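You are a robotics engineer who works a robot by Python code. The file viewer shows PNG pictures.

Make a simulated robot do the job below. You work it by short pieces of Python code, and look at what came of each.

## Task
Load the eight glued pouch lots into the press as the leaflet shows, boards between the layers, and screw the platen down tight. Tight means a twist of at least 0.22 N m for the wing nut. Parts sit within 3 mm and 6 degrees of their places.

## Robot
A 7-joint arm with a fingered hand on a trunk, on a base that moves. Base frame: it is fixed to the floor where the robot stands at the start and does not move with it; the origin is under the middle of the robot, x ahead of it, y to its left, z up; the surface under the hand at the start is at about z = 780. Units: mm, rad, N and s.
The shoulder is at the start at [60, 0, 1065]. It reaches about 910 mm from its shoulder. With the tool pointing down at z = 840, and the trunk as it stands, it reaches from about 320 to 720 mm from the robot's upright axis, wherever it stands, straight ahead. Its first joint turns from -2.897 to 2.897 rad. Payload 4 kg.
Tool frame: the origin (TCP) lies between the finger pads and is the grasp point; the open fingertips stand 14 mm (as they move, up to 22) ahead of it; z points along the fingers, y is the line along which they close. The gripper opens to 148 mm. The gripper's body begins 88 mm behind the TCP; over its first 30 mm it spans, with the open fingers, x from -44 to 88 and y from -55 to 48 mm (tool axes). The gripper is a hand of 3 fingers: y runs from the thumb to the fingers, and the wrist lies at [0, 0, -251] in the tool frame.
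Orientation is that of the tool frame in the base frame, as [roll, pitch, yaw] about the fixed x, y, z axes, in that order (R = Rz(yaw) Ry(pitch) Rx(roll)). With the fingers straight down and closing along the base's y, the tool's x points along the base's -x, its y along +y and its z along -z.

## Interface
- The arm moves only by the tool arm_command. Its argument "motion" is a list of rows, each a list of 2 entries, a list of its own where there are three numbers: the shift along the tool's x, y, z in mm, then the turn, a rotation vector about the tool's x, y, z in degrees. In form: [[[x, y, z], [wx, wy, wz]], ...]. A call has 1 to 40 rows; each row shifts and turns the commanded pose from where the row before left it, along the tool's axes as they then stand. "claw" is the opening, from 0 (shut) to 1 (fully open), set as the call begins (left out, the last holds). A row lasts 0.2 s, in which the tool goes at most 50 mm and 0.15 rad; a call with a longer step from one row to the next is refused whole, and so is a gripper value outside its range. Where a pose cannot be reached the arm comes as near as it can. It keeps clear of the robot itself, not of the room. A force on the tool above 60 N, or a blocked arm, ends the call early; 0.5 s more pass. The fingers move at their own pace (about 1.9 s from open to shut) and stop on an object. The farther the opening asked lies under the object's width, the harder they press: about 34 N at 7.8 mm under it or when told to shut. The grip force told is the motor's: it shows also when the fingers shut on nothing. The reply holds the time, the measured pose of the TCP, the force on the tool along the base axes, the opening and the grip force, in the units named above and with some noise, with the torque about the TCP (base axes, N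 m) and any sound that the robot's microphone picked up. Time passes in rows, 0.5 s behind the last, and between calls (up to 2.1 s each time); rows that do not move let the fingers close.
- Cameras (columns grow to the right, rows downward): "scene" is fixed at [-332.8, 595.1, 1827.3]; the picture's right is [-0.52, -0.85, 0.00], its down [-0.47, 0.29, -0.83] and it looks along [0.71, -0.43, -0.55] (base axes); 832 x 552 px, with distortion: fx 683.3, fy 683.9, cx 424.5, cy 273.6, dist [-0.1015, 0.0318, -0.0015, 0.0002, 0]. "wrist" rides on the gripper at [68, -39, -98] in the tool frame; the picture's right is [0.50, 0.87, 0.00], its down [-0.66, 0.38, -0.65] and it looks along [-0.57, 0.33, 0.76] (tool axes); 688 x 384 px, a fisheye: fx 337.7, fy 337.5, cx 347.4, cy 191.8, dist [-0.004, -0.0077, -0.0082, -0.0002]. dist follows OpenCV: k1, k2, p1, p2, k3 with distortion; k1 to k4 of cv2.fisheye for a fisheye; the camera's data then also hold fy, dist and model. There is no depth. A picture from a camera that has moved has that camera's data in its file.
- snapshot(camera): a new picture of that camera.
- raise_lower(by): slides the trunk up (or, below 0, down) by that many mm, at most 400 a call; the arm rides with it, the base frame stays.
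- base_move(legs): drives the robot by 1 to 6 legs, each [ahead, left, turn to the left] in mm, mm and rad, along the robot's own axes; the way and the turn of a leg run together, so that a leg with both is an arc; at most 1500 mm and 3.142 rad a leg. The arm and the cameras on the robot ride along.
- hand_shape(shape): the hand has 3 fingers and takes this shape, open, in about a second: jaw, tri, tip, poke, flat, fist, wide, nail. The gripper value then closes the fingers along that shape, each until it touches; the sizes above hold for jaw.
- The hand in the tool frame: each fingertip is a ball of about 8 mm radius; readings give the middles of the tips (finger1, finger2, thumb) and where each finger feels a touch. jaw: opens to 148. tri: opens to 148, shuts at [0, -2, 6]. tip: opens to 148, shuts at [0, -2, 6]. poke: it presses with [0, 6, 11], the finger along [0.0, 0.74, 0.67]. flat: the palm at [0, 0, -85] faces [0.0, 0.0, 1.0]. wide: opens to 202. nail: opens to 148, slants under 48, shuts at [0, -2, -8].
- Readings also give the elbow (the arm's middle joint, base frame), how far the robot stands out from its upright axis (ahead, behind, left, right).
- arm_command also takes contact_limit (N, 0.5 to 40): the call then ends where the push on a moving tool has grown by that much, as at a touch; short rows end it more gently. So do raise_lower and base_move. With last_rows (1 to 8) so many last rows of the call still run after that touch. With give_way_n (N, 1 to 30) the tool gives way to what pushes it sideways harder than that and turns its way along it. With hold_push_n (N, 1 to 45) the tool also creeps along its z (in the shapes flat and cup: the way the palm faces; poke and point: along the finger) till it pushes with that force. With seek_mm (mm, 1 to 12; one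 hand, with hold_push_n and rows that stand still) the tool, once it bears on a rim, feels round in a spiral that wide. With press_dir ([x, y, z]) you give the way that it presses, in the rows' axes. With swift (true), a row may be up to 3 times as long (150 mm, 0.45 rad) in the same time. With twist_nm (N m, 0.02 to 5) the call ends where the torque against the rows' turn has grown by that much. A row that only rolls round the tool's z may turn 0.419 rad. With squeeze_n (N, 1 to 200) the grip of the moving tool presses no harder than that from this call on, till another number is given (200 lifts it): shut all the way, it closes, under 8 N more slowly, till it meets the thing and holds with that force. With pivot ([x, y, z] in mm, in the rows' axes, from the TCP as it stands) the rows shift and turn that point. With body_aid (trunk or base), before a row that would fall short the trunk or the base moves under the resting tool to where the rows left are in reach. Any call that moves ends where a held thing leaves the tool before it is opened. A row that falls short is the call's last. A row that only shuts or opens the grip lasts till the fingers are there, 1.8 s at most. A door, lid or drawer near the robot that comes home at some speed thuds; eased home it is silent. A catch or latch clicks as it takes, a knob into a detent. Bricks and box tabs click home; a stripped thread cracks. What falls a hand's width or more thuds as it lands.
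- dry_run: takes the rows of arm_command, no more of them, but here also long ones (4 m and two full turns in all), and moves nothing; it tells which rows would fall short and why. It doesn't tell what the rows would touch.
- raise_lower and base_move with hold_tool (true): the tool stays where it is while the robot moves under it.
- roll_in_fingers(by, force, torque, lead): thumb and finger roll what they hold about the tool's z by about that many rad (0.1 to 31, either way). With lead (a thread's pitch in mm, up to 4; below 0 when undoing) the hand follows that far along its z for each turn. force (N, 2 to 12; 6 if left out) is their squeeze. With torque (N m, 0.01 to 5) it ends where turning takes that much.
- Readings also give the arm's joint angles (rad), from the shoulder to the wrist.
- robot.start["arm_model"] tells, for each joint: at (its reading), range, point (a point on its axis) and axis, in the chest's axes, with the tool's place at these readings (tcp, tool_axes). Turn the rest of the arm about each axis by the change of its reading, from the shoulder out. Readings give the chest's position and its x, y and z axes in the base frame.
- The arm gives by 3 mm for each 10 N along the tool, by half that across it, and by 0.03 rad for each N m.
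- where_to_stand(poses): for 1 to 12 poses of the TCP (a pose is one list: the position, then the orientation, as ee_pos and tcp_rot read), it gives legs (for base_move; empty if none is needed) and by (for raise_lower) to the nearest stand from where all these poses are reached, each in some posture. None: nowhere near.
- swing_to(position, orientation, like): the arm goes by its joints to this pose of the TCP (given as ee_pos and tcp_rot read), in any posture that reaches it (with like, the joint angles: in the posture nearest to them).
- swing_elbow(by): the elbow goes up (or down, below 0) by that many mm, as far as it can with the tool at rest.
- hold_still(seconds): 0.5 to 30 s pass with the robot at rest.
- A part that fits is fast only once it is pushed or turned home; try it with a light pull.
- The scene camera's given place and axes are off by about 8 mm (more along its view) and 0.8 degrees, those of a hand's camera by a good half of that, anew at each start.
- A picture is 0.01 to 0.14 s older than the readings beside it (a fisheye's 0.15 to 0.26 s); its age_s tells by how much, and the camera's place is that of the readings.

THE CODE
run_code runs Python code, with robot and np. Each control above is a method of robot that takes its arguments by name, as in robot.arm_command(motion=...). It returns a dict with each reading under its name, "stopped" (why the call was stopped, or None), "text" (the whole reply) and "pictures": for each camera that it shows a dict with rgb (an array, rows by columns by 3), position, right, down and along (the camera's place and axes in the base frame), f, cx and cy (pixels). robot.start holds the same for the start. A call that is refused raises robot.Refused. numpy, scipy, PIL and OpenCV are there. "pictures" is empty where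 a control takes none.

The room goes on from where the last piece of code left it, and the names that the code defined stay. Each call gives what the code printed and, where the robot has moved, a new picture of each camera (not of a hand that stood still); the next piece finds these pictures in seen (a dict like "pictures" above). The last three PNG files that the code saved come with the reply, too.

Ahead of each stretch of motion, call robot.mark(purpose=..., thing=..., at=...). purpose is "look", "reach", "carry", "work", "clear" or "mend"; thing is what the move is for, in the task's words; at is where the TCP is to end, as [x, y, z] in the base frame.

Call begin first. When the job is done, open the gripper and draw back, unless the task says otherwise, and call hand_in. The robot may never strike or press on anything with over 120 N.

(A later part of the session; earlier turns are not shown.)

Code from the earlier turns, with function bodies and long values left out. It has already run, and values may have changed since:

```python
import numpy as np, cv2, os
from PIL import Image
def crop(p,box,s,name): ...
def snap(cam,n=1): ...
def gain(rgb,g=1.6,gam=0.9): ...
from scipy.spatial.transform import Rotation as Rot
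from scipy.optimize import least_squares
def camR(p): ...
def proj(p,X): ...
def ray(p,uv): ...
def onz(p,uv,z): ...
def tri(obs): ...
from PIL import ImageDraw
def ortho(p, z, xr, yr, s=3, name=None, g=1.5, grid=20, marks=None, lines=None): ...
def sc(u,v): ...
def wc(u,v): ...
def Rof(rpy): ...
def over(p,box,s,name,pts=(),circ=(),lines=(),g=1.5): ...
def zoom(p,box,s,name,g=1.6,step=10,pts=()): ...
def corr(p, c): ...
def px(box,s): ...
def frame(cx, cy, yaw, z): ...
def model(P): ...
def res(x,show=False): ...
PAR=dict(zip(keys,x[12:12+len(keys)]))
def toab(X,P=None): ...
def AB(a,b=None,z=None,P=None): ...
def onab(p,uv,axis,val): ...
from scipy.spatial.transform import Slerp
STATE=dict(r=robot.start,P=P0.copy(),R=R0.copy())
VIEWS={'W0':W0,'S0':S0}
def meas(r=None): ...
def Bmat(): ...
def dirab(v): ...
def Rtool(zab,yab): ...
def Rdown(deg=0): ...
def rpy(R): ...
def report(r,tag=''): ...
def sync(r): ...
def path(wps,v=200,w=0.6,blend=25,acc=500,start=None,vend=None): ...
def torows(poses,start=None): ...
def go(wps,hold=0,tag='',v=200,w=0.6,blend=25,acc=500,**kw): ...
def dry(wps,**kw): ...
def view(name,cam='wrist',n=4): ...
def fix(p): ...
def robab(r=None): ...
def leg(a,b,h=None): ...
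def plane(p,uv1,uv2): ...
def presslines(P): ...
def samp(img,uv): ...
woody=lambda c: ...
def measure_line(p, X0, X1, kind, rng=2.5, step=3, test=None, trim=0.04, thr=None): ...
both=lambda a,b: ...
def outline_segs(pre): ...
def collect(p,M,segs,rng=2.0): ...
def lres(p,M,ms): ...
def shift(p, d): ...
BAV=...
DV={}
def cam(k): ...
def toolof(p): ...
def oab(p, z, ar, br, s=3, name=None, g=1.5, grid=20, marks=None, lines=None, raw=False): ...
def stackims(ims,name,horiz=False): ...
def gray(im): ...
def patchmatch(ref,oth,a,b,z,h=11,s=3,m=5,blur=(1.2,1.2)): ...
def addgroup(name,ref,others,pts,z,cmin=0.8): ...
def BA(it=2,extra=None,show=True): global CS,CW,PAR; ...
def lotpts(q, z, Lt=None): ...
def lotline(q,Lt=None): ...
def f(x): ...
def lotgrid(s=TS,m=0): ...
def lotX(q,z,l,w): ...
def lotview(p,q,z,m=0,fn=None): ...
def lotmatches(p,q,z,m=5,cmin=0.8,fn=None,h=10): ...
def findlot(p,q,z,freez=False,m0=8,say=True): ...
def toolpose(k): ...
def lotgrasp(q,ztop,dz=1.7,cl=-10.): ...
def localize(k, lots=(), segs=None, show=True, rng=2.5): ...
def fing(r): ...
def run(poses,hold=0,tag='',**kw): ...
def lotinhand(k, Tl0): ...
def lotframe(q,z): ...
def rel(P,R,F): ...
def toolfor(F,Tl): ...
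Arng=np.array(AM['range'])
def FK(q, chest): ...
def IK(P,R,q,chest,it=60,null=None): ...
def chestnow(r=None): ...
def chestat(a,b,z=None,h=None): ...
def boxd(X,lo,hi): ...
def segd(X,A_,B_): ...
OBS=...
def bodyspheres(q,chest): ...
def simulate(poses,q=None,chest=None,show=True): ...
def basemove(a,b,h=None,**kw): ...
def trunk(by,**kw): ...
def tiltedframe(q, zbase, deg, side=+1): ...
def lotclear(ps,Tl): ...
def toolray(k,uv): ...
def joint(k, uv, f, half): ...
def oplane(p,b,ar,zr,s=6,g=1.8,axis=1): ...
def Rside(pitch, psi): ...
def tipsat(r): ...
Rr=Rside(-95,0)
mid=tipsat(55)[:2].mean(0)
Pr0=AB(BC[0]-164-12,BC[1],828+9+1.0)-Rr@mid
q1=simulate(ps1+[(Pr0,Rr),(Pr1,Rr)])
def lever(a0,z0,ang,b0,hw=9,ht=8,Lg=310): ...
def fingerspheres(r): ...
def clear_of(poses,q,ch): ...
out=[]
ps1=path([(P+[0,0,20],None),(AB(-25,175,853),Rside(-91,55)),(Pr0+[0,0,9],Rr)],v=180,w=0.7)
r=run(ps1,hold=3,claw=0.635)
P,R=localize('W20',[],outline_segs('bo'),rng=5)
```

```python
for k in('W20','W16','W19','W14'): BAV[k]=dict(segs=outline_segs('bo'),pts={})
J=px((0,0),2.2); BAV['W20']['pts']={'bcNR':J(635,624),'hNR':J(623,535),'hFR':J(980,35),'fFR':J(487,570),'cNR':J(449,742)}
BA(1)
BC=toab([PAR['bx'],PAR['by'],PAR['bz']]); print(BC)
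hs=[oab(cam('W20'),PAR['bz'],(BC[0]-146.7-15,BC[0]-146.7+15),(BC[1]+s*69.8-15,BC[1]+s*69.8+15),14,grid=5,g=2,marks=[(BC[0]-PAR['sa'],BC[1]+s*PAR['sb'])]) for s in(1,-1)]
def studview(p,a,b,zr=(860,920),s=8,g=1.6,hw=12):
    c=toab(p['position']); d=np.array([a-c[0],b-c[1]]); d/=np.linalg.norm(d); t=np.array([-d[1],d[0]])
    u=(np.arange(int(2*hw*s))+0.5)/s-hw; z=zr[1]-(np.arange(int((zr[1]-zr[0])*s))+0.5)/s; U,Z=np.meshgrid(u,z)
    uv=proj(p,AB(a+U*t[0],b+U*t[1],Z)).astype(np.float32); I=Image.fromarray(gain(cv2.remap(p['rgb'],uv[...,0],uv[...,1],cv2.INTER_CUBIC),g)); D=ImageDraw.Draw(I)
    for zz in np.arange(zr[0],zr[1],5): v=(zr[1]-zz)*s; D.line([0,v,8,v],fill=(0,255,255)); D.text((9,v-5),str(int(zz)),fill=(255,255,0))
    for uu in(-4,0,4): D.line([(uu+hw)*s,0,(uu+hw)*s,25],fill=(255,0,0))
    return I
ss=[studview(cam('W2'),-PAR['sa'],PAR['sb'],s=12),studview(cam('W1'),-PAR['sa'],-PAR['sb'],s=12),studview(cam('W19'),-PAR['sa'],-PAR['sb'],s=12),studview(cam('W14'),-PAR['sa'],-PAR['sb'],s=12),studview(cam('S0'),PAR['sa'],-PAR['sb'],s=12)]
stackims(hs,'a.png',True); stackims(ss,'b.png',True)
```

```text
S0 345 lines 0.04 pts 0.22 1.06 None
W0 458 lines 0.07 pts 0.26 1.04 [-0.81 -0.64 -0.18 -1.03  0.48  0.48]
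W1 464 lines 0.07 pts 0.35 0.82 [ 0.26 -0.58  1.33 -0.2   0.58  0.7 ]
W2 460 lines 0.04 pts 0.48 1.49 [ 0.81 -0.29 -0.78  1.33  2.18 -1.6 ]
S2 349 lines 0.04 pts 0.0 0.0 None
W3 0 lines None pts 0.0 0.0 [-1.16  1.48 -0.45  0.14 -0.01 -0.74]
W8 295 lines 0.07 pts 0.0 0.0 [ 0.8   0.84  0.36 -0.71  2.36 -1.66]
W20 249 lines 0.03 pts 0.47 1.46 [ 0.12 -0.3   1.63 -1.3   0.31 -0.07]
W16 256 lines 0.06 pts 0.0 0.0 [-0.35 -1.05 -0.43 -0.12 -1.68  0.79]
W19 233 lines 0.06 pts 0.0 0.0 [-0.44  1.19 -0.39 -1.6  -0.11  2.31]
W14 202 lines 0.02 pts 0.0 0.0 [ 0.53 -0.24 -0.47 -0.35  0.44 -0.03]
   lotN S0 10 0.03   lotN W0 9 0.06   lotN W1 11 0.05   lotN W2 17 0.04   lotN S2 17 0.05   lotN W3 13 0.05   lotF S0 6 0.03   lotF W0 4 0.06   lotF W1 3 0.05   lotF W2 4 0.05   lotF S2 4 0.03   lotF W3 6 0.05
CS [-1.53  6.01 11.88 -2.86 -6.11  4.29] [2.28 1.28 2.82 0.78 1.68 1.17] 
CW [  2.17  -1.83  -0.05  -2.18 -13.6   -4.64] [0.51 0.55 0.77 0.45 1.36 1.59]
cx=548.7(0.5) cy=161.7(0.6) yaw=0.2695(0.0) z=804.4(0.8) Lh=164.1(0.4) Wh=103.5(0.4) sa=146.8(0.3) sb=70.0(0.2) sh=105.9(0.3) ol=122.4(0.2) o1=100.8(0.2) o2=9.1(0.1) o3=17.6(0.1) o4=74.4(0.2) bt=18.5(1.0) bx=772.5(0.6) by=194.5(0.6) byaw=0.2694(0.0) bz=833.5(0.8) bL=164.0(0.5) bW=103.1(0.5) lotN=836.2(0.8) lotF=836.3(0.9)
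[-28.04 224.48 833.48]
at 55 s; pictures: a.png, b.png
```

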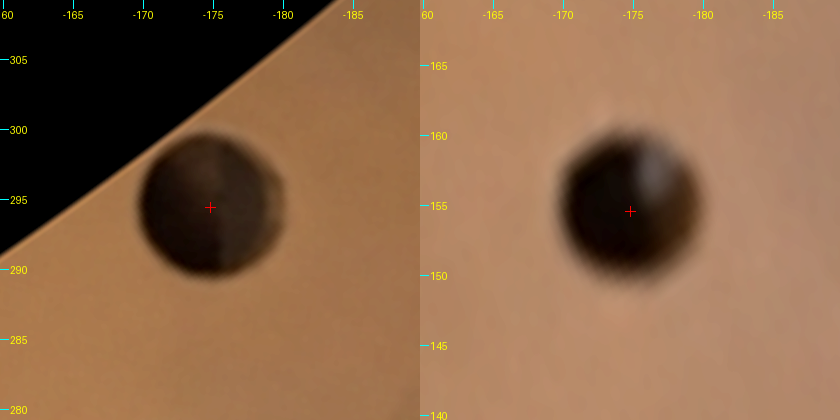

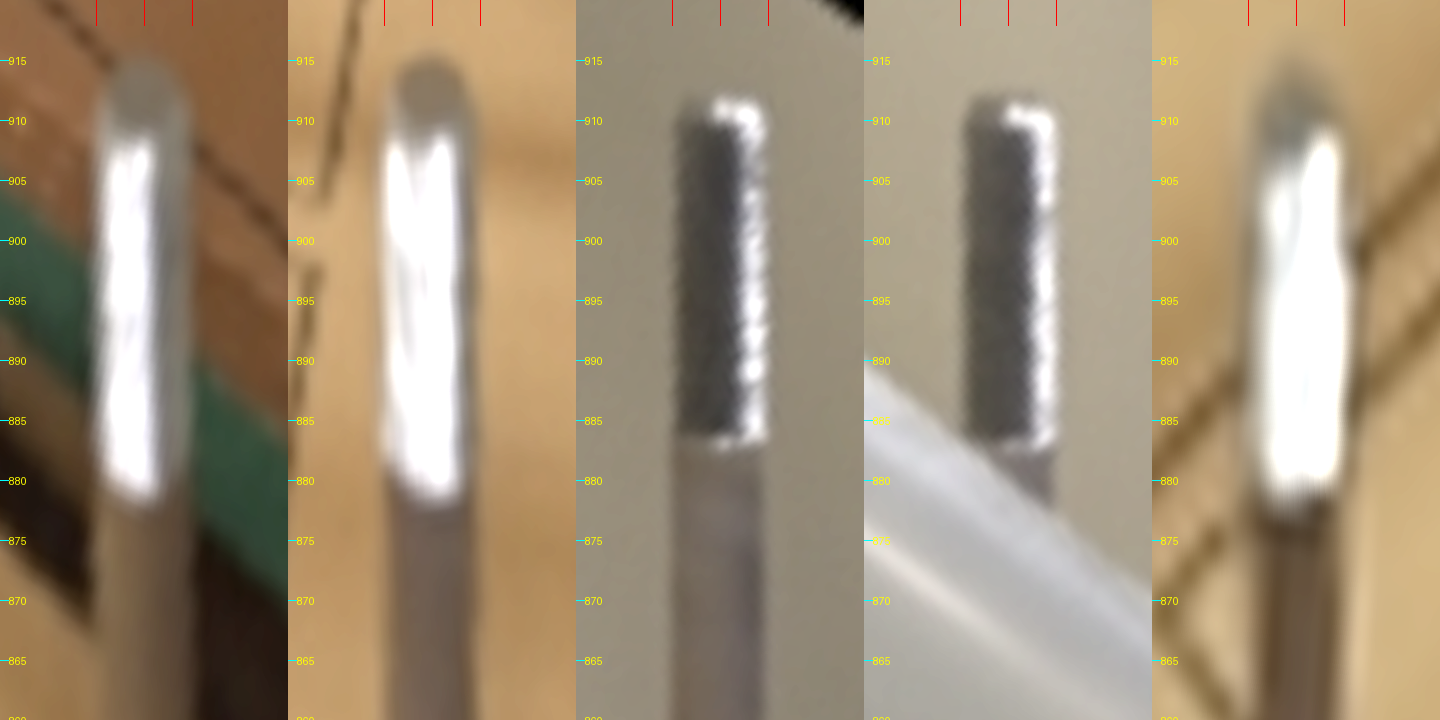

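```python
P,R=localize('W20',[],outline_segs('bo')); STATE['P'],STATE['R']=P,R
Pr0=AB(-202,BC[1],838.3)-Rr@mid; Pr1=AB(-109.2,BC[1]-2,838.3)-Rr@mid
robot.mark(purpose='work',thing='top board, slide it to overhang at the left',at=Pr1.tolist())
r=go([(Pr0,Rr),(Pr1,Rr)],v=60,acc=200,blend=3,hold=2); view('W21'); view('S21','scene',6)
```

```text
W20 n [] 249 res 0.02 D [ 0.11 -0.24  1.71 -1.63 -0.    0.06] tool abz [-176.22  226.82  856.12] vs cmd [0.97 2.61 0.75] [ 0.08 -0.09  0.37]
 t 57.3 stop None | abz [-81.27 221.26 847.2 ] err [-1.45  0.7   0.53] [-0.04 -0.01 -0.23] | F [0.1, -1.8, 3.2] T [-0.05, 0.0, -0.08] | w 94.6 0.0
    tips [[48.3, 27.0, 6.0], [-47.4, 26.9, 6.1], [-0.2, -55.1, 6.2]] ['mean force: [0.38, -1.66, 2.44]', 'touch: [[47.7, 23.1, 11.9], [-47.8, 23.4, 11.5], -]']
at 57 s; pictures: scene, wrist
```

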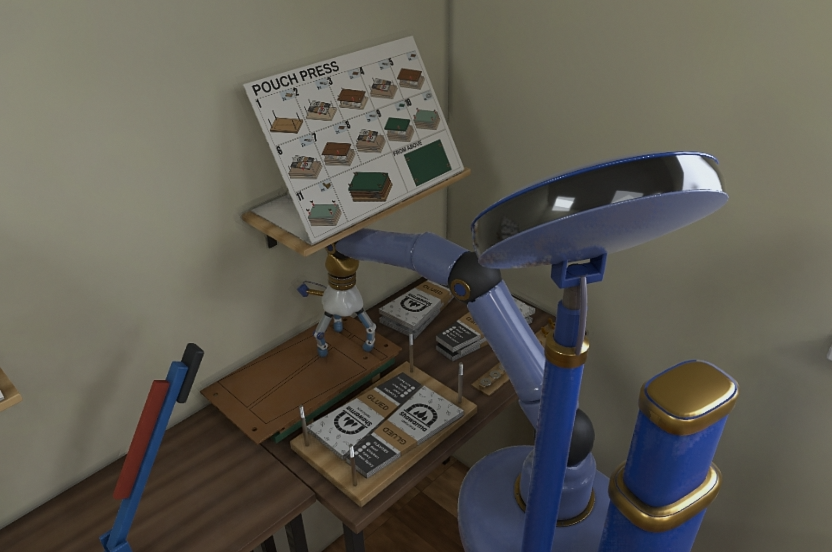

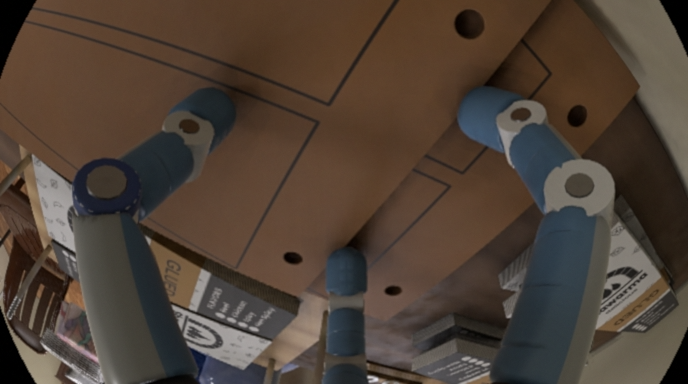

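```python
def bmodel(c,Rb,t=5.0):
    # c: middle of the top face; Rb columns: long axis, short axis, up
    f=lambda a,b,h=0:c+a*Rb[:,0]+b*Rb[:,1]+h*Rb[:,2]; M={}; P=PAR
    for n,(sa,sb) in dict(NR=(-1,-1),NL=(1,-1),FR=(-1,1),FL=(1,1)).items():
        M['c'+n]=f(sa*164.0,sb*103.2); M['u'+n]=f(sa*164.0,sb*103.2,-t); M['h'+n]=f(sa*P['sa'],sb*P['sb']); M['g'+n]=f(sa*P['sa'],sb*P['sb'],-t)
    for n,s in (('N',1),('F',-1)):
        M['o'+n+'1']=f(-s*P['ol'],-s*P['o1']); M['o'+n+'2']=f(-s*P['ol'],s*P['o2']); M['o'+n+'3']=f(s*P['ol'],-s*P['o3']); M['o'+n+'4']=f(s*P['ol'],-s*P['o4'])
    return M
def bframe(x):
    # x: a,b,z, yaw, slope along a, slope along b (deg)
    y,sa_,sb_=np.radians(x[3:6]) if len(x)>4 else (np.radians(x[3]),0,0)
    Q=Rot.from_euler('zyx',[0,-sa_,sb_]).as_matrix(); Z=Rot.from_euler('z',y).as_matrix()
    return AB(*x[:3]),Bmat()@Z@Q
def blines(M): return [[M[k] for k in('cNR','cNL','cFL','cFR','cNR')]]+[[M['o'+n+i] for i in '12341'] for n in 'NF']
def fitboard(views,x,free=(0,1,3),segs=None,rngs=(4,2,1.5),t=5.0,pts=None,say=True):
    x=np.r_[x,np.zeros(6-len(x))].astype(float); free=list(free); segs=segs or {}
    for rng in rngs:
        M=bmodel(*bframe(x),t); ms={k:collect(cam(k),M,segs.get(k,outline_segs('o')),rng=rng) for k in views}
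        def f(y):
            xx=x.copy(); xx[free]=y; M=bmodel(*bframe(xx),t); r=[lres(cam(k),M,ms[k]) for k in views]
            for k,o in (pts or {}).items(): r.append(3*(proj(cam(k),np.array([M[j] for j in o]))-np.array(list(o.values()))).ravel())
            return np.concatenate(r)
        sol=least_squares(f,x[free],loss='cauchy',f_scale=1.0 if rng>2 else 0.25,x_scale='jac'); x[free]=sol.x
    if say: print('board',x,'n',[sum(len(m[2]) for m in ms[k]) for k in views],'res',np.median(np.abs(sol.fun)).round(2))
    return x
XB=fitboard(['S21'],[60,223,833.5,0]); print(fitboard(['W21'],XB))
over(cam('S21'),(190,290,420,460),6,'a.png',lines=blines(bmodel(*bframe(XB))),g=1.9)
```

```text
board [ 59.66 223.6  833.5    0.33   0.     0.  ] n [159] res 0.04
board [ 60.48 222.82 833.5    0.4    0.     0.  ] n [229] res 0.07
[ 60.48 222.82 833.5    0.4    0.     0.  ]
at 57 s; pictures: a.png
```

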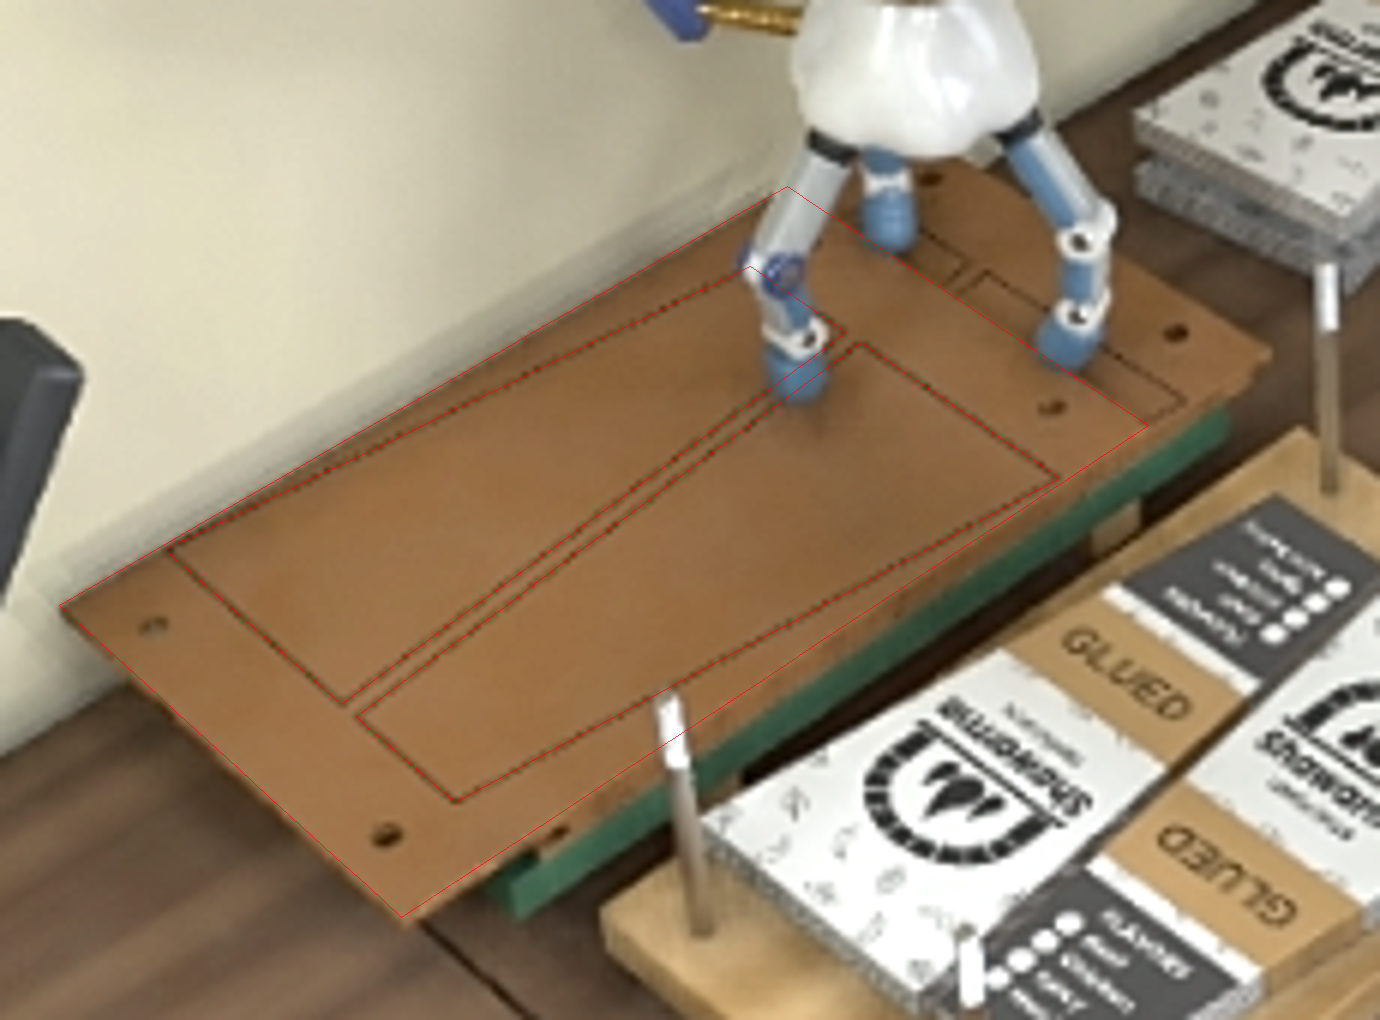

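```python
PSI=20; AL=20
th=np.array([0,-24,6.]); Rk=Rside(-AL,PSI); eL=XB[0]+164
ev=np.array([-np.cos(np.radians(PSI)),np.sin(np.radians(PSI)),0])
Tk=np.array([eL-27,XB[1],812.5]); Pk=AB(Tk)-Rk@th; Pa=AB(Tk+[27+12.5,-6,0])-Rk@th
robot.mark(purpose='reach',thing='top board, left edge',at=Pk.tolist())
P=STATE['P']
r=go([(P+dirab((-2,0,13)),None)],v=100,claw=0.216)
r=basemove(30,-400); STATE['R']=Rr
def handclear(ps,r,boxes):
    S_,rad=fingerspheres(r); S_=np.r_[S_,[[73,-42,-103],[0,0,-112]]]; rad=np.r_[rad,17,48]; out={}
    for k,(lo,hi) in boxes.items():
        d=np.array([boxd(toab(P+S_@R.T),lo,hi)-rad for P,R in ps]); i,j=np.unravel_index(d.argmin(),d.shape); out[k]=(round(d.min(),1),int(i),int(j))
    return out
BOX={'board':((-104,120,828.5),(224,327,833.5)),'platen':((-144,121,800),(184,328,818.5)),'table':((-555,-20,700),(900,335,780))}
psA=path([(Pa+dirab((-28,0,40)),Rside(-38,PSI)),(Pa+[0,0,30],Rk),(Pa,Rk)],v=150,w=0.6,blend=12); print(len(psA))
simulate(psA); print(handclear(psA,24,BOX)); print(robot.dry_run(motion=torows(psA))['text'])
```

```text
t 58.2 stop None | abz [-84.61 220.96 858.8 ] err [-1.38 -0.67 -0.87] [-0.03  0.17 -0.18] | F [0.7, -0.2, -0.1] T [0.01, 0.01, 0.03] | w 50.0 1.7
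    tips [[30.2, 17.4, 5.6], [-29.4, 17.3, 5.6], [0.5, -33.1, 6.0]] []
base t 60.0 stop None | abz [ 87.96 190.41 858.6 ] err [-76.78 157.53  -1.07] [-0.02 -0.07 -0.23] | F [-0.3, 0.3, -0.1] T [-0.03, -0.02, 0.02] | w 32.6 0.0
   robot (array([  28.61, -400.64]), np.float64(-0.26854468465348824)) [639.0, 323.0, 322.0, 322.0]
14
ik err 0.1 limit gap 0.2 {'shelf': (22, 0, 20), 'wall': (49, 0, 29), 'table': (36, 13, 29), 'lever': (17, 8, 20), 'sealer': (26, 13, 24), 'studs': (49, 12, 9)} q [-1.09  1.23 -0.29  0.55 -0.88  1.79  1.87] elbow [ 247. -111.  950.]
{'board': (np.float64(4.3), 13, 6), 'platen': (np.float64(25.7), 0, 6), 'table': (np.float64(9.8), 13, 16)}
every row is in reach
fingertips at the last pose, as now bent (base frame): [[721.0, 450.0, 847.0], [687.0, 426.0, 847.0], [696.0, 448.0, 813.0]]
at 60 s; pictures: scene, wrist
```

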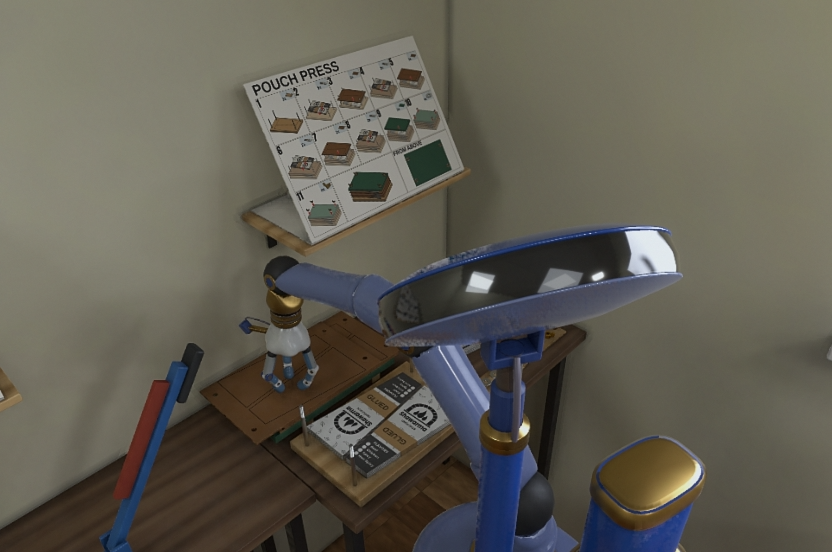

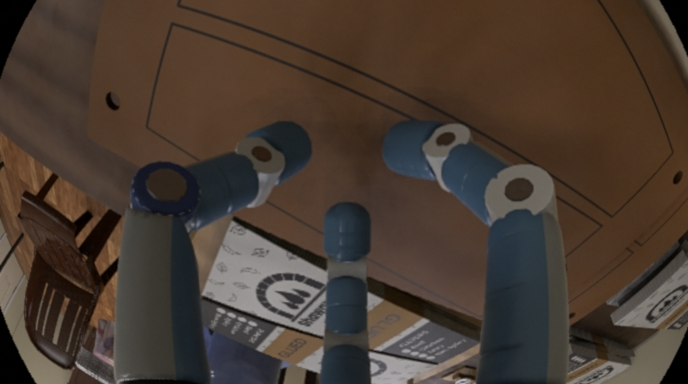

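```python
view('W22')
def locboard(k,x,t=5.0,lots=(),segs=None,more=None):
    # localize against a board lying at pose x
    DV.setdefault(k,np.zeros(6)); M=bmodel(*bframe(np.r_[x,np.zeros(6-len(x))]),t); p0=fix(VIEWS[k])
    for rng in(5,2):
        p=cam(k); ms=collect(p,M,segs or outline_segs('o'),rng=rng); mm=[(q,z,lotmatches(p,q,z,rng)) for q,z in lots]; mm=[t_ for t_ in mm if len(t_[2])]
        def f(d):
            p=shift(p0,d); return np.concatenate([(proj(p,lotX(q,z,t_[:,0],t_[:,1]))-t_[:,2:]).ravel()/0.3 for q,z,t_ in mm]+[lres(p,M,ms)/0.3,d/[1.2,1.2,0.8,0.8,0.8,1.5]])
        sol=least_squares(f,DV[k],loss='soft_l1'); DV[k]=sol.x
    P,R=toolpose(k); print(k,'n',sum(len(m[2]) for m in ms),[len(t_[2]) for t_ in mm],'res',(0.3*np.median(np.abs(sol.fun))).round(2),'D',DV[k],'tool',toab(P),'vs cmd',toab(P)-toab(STATE['P']),np.degrees(Rot.from_matrix(R@STATE['R'].T).as_rotvec()))
    return P,R
P,R=locboard('W22',XB); STATE['P']=P
for w1,p1,psi1 in(((-70,10,42),-32,15),((-90,15,45),-35,12),((-60,25,40),-35,12),((-90,25,50),-28,12),((-80,25,45),-30,20)):
    ps=path([(Pa+dirab(w1),Rside(-p1*-1,psi1)),(Pa+dirab((-12,6,36)),Rk),(Pa+[0,0,18],Rk),(Pa,Rk)],v=150,w=0.6,blend=10); print(w1,len(ps),end=' '); simulate(ps); print('    ',handclear(ps,24,BOX))
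```

```text
W22 n 270 [] res 0.05 D [ 1.31  0.54  0.25 -0.81 -1.57  1.53] tool [ 87.98 192.13 858.98] vs cmd [0.02 1.73 0.38] [-0.06 -0.09 -0.22]
(-70, 10, 42) 14 ik err 0.2 limit gap 0.2 {'shelf': (21, 0, 20), 'wall': (42, 9, 29), 'table': (36, 13, 29), 'lever': (27, 11, 21), 'sealer': (26, 13, 24), 'studs': (49, 12, 9)} q [-1.09  1.23 -0.3   0.55 -0.87  1.79  1.87] elbow [ 247. -111.  950.]
     {'board': (np.float64(4.1), 12, 12), 'platen': (np.float64(26.0), 5, 12), 'table': (np.float64(9.8), 13, 16)}
(-90, 15, 45) 15 ik err 0.1 limit gap 0.21 {'shelf': (21, 0, 20), 'wall': (30, 9, 29), 'table': (36, 14, 29), 'lever': (27, 12, 21), 'sealer': (26, 14, 24), 'studs': (50, 14, 9)} q [-1.09  1.23 -0.31  0.55 -0.86  1.79  1.86] elbow [ 248. -112.  950.]
     {'board': (np.float64(3.0), 12, 12), 'platen': (np.float64(26.3), 0, 6), 'table': (np.float64(9.8), 14, 16)}
(-60, 25, 40) 15 ik err 3.8 limit gap 0.02 {'shelf': (21, 0, 20), 'wall': (23, 8, 29), 'table': (36, 14, 29), 'lever': (26, 12, 21), 'sealer': (26, 14, 24), 'studs': (-22, 9, 10)} q [-1.1   1.23 -0.32  0.55 -0.85  1.79  1.86] elbow [ 248. -112.  950.]
     {'board': (np.float64(2.7), 12, 12), 'platen': (np.float64(25.4), 6, 12), 'table': (np.float64(9.8), 14, 16)}
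(-90, 25, 50) 16 ik err 0.1 limit gap 0.21 {'shelf': (21, 0, 20), 'wall': (21, 10, 29), 'table': (36, 15, 29), 'lever': (27, 13, 21), 'sealer': (26, 15, 24), 'studs': (31, 10, 10)} q [-1.1   1.23 -0.32  0.55 -0.85  1.79  1.86] elbow [ 248. -112.  950.]
     {'board': (np.float64(3.3), 13, 12), 'platen': (np.float64(26.4), 0, 6), 'table': (np.float64(9.8), 15, 16)}
(-80, 25, 45) 15 ik err 0.1 limit gap 0.2 {'shelf': (21, 0, 20), 'wall': (38, 9, 29), 'table': (36, 14, 29), 'lever': (27, 12, 21), 'sealer': (26, 14, 24), 'studs': (49, 13, 9)} q [-1.09  1.23 -0.29  0.55 -0.88  1.79  1.87] elbow [ 247. -111.  950.]
     {'board': (np.float64(4.1), 13, 12), 'platen': (np.float64(26.2), 0, 6), 'table': (np.float64(9.8), 14, 16)}
at 60 s; pictures: none, as the robot has not moved
```

```python
ps=path([(Pa+dirab((-75,14,43)),Rside(-32,PSI)),(Pa+dirab((-40,9,40)),Rside(-24,PSI))],v=150,w=0.6,blend=10); simulate(ps); print(handclear(ps,24,BOX))
r=run(ps,hold=3); print(r['joint angles'],toab(r['elbow']),r['chest position']); view('W23'); view('S23','scene',4)
ps=path([(Pa+dirab((-10,5,36)),Rk),(Pa+[0,0,18],Rk),(Pa,Rk)],v=100,blend=10); simulate(ps)
P,R=locboard('W23',XB)
over(cam('W23'),(0,0,688,384),2.2,'a.png',g=1.8,lines=blines(bmodel(*bframe(XB)))+presslines(PAR)[-4:])
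```

```text
ik err 0.0 limit gap 0.31 {'shelf': (21, 0, 20), 'wall': (46, 4, 29), 'lever': (38, 12, 21)} q [-1.05  1.04 -0.28  0.75 -0.87  1.7   1.85] elbow [ 223. -116. 1010.]
{'board': (np.float64(6.3), 12, 14), 'platen': (np.float64(26.0), 0, 6), 'table': (np.float64(54.0), 12, 16)}
 t 63.3 stop None | abz [193.19 224.46 876.7 ] err [-2.77 -1.34 -0.4 ] [-0.08  0.15 -0.55] | F [1.0, -0.1, 0.2] T [0.04, -0.01, 0.01] | w 32.6 0.2
    tips [[21.5, 12.2, 6.0], [-21.3, 11.8, 6.6], [-0.4, -24.4, 5.7]] ['mean force: [-0.17, 0.11, 0.12]']
[-1.051, 1.052, -0.293, 0.738, -0.85, 1.707, 1.845] [ 223.22 -114.8  1006.8 ] [153.9, 84.1, 870.9]
ik err 0.1 limit gap 0.2 {'wall': (55, 0, 29), 'table': (36, 4, 29), 'lever': (24, 2, 21), 'sealer': (26, 4, 24), 'studs': (50, 4, 9)} q [-1.09  1.23 -0.3   0.56 -0.87  1.79  1.87] elbow [ 248. -111.  951.]
W23 n 143 [] res 0.06 D [ 2.28 -2.14 -0.13 -1.73  2.24 -0.53] tool [191.19 227.74 876.3 ] vs cmd [-2.55  0.26 -0.81] [-0.23  0.27 -0.44]
at 63 s; pictures: scene, wrist, a.png
```

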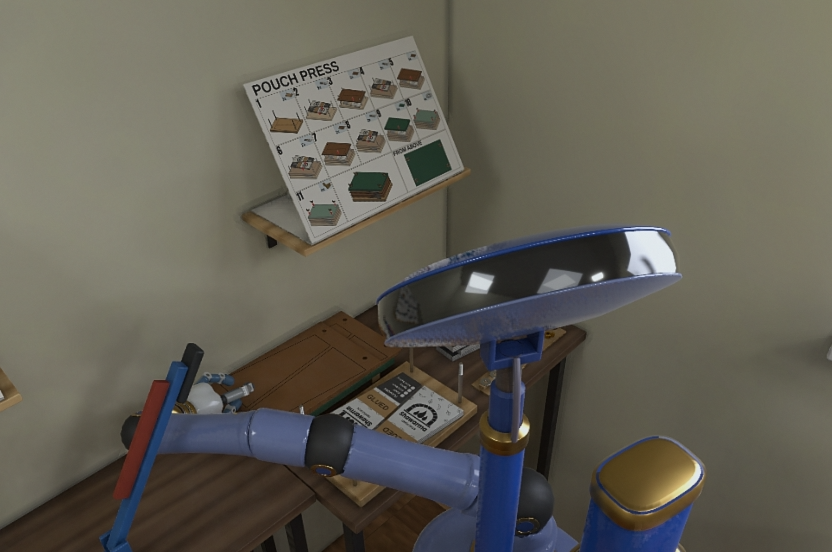

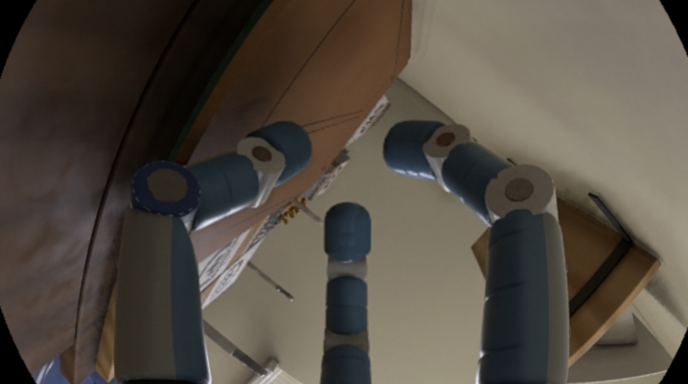

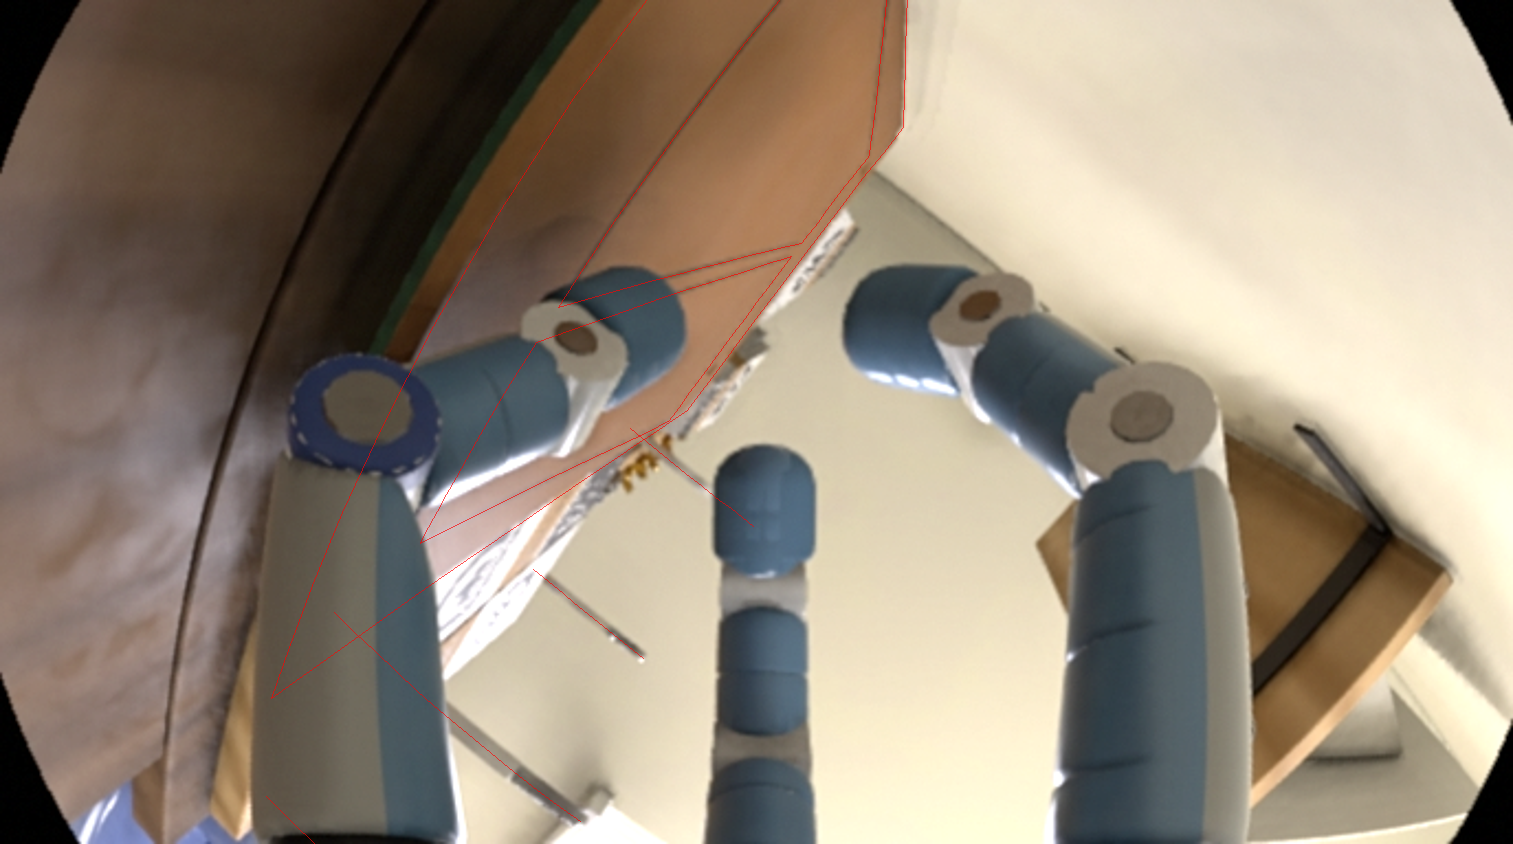

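```python
STATE['P']=0.5*(P+meas()[0]); STATE['R']=Slerp([0,1],Rot.from_matrix([STATE['R'],R]))(0.7).as_matrix()
Pa2=Pa+dirab((1.5,0,0))
r=go([(Pa2+dirab((-8,5,36)),Rk),(Pa2+[0,0,20],Rk),(Pa2,Rk)],v=80,blend=8)
r=go([(Pk,Rk)],v=25,acc=150,contact_limit=3,hold=2); view('W24'); view('S24','scene',4); print(r['joint angles'],toab(r['elbow']))
print(toab(meas()[0]+np.array(r['fingertips'])@meas()[1].T))
over(cam('W24'),(0,0,688,384),2.2,'a.png',g=2.2,lines=blines(bmodel(*bframe(XB)))[:1]+presslines(PAR)[-4:]+[[AB(184,121,800),AB(184,328,800)],[AB(184,121,818.5),AB(184,328,818.5)],[AB(198,-100,780),AB(198,328,780)]])
```

```text
t 64.9 stop None | abz [237.63 219.82 837.8 ] err [0.66 2.66 0.7 ] [ 0.09 -0.01  0.08] | F [-0.1, -0.4, -0.2] T [-0.01, -0.02, 0.01] | w 32.6 0.1
    tips [[21.5, 12.2, 6.0], [-21.3, 11.8, 6.6], [-0.4, -24.4, 5.7]] []
 t 67.3 stop None | abz [194.48 224.3  837.1 ] err [-0.24  0.18 -0.  ] [0.13 0.02 0.08] | F [-0.8, 1.2, 0.3] T [-0.04, -0.02, 0.0] | w 32.6 0.1
    tips [[21.5, 12.2, 6.0], [-21.3, 11.8, 6.6], [-0.4, -24.4, 5.7]] ['mean force: [-0.1, -0.1, 0.16]']
[-1.087, 1.101, -0.321, 0.824, -0.867, 1.658, 1.948] [ 235.92 -118.34  993.5 ]
[[192.63 247.86 846.51]
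 [177.53 207.8  845.89]
 [197.21 222.9  812.23]]
at 67 s; pictures: scene, wrist, a.png
```

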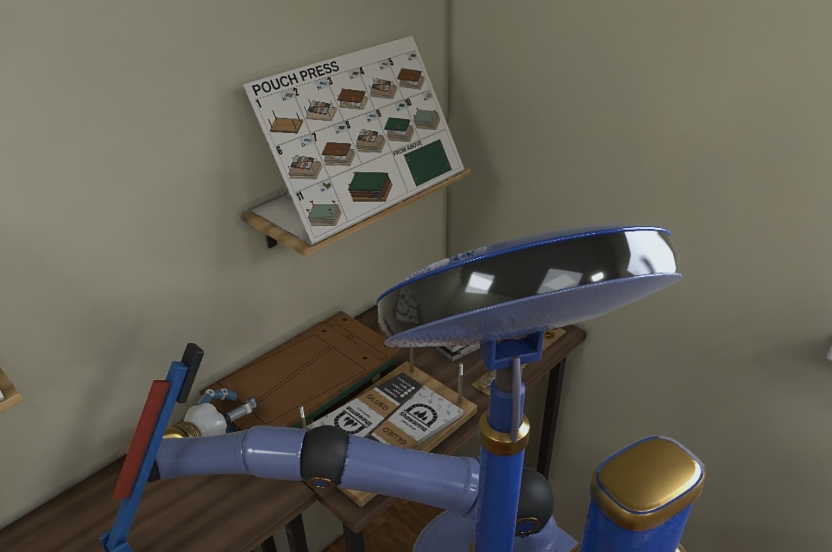

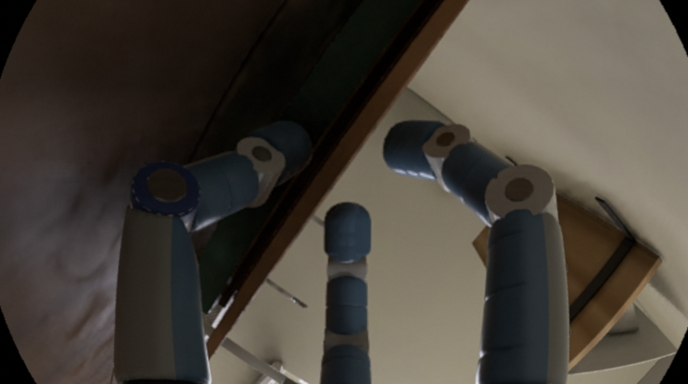

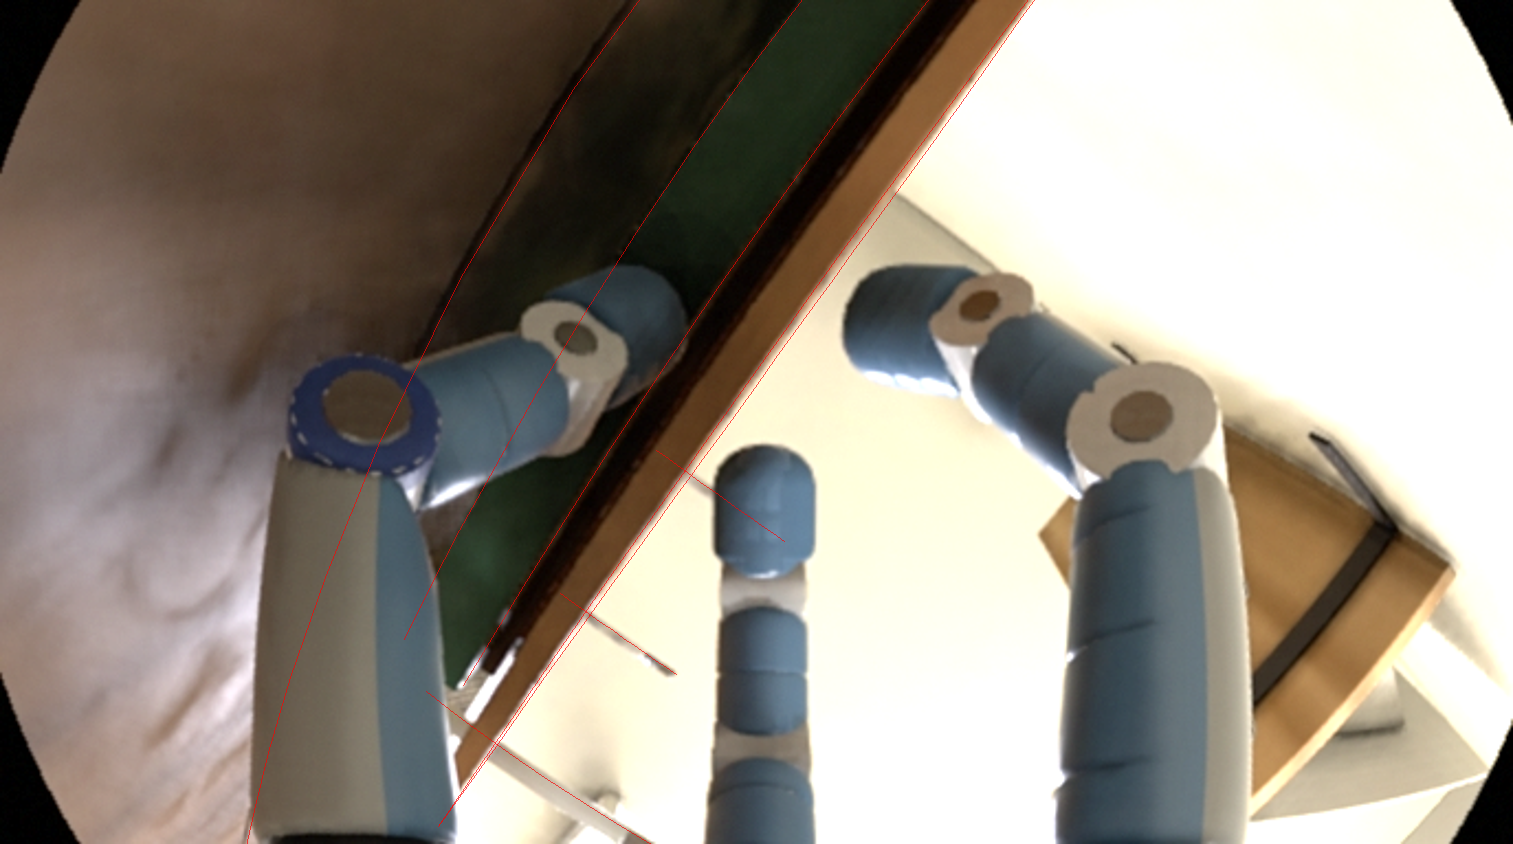

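```python
r=run([],hold=5,claw=0.0,squeeze_n=14); view('W25'); print(toab(meas()[0]+np.array(r['fingertips'])@meas()[1].T))
```

```text
t 69.5 stop None | abz [196.58 223.84 838.6 ] err [-1.24  2.08  1.5 ] [-0.11 -0.22  0.14] | F [-0.3, 2.2, 1.6] T [-0.12, -0.12, 0.01] | w 4.1 14.3
    tips [[6.4, 3.5, 4.7], [-5.2, 4.2, 6.3], [0.6, -14.4, 6.2]] ['mean force: [-0.58, 1.92, 0.29]', 'touch: [-, -, [0.3, -9.8, 6.5]]']
[[193.52 231.77 840.32]
 [187.89 221.48 840.41]
 [195.89 224.76 822.95]]
at 70 s; pictures: scene, wrist
```

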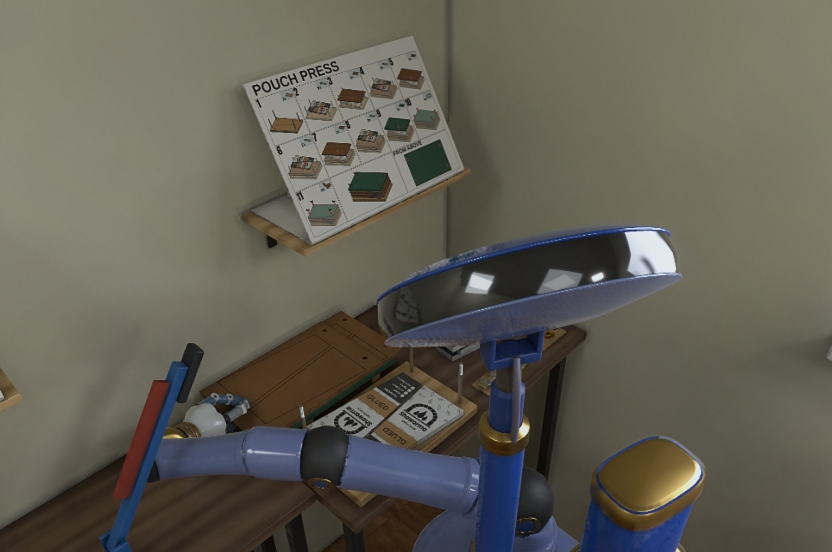

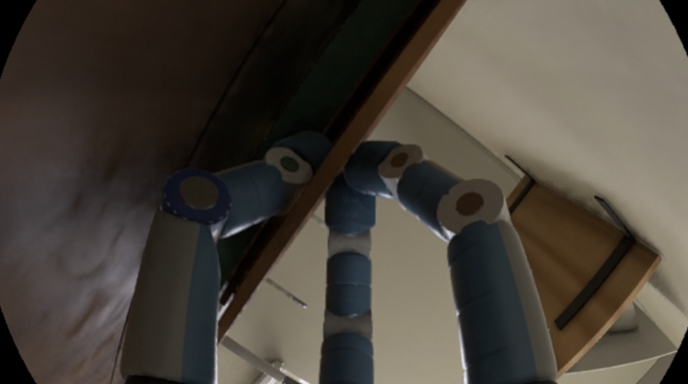

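```python
PC=np.array([0,-5,6.]); C0=STATE['P']+STATE['R']@PC; piv=AB(XB[0]-164,XB[1],828.5)
def Rb(deg):
    # raise the left (+a) end by deg
    Q=Rot.from_rotvec(dirab((0,1,0))*np.radians(deg)).as_matrix()
    return Q if (Q@dirab((1,0,0)))[2]*deg>=0 else Q.T
def liftpose(beta,rho,C0=None,piv_=None):
    Q=Rb(beta); R=Q@Rside(rho,PSI); return piv_+Q@(C0-piv_)-R@PC,R
robot.mark(purpose='carry',thing='first board onto the studs',at=AB(135,0,825).tolist())
ps=path([liftpose(2,-17,C0,piv),liftpose(5,-6,C0,piv),liftpose(8,6,C0,piv)],v=60,w=0.35,blend=10); simulate(ps); print(handclear(ps,12,BOX))
r=run(ps,hold=3); view('W26'); view('S26','scene',6)
x=fitboard(['S26'],[XB[0]-2,XB[1],856,0.3,8,0],free=range(6),rngs=(6,3,2))
over(cam('S26'),(170,280,420,460),6,'a.png',lines=blines(bmodel(*bframe(x))),g=1.9)
```

```text
ik err 0.0 limit gap 0.27 {'wall': (53, 5, 29), 'table': (42, 0, 29), 'lever': (51, 1, 21), 'sealer': (45, 5, 24)} q [-1.15  1.19 -0.45  0.81 -1.03  1.74  1.99] elbow [ 254. -124.  965.]
{'board': (np.float64(-10.0), 1, 14), 'platen': (np.float64(7.3), 0, 12), 'table': (np.float64(19.5), 0, 16)}
 t 71.4 stop None | abz [192.9  224.38 876.  ] err [ 0.73  0.25 -0.53] [ 0.28 -0.04  0.21] | F [-0.6, -0.2, -2.1] T [0.08, 0.01, 0.01] | w 4.2 13.8
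    tips [[6.4, 3.5, 4.7], [-5.2, 4.2, 6.3], [-1.2, -11.7, 4.4]] ['mean force: [-0.14, -0.08, -1.42]', 'touch: [-, -, [0.8, -7.6, 6.3]]']
board [ 57.27 225.09 855.39   0.47   8.01   0.07] n [159] res 0.05
at 71 s; pictures: scene, wrist, a.png
```

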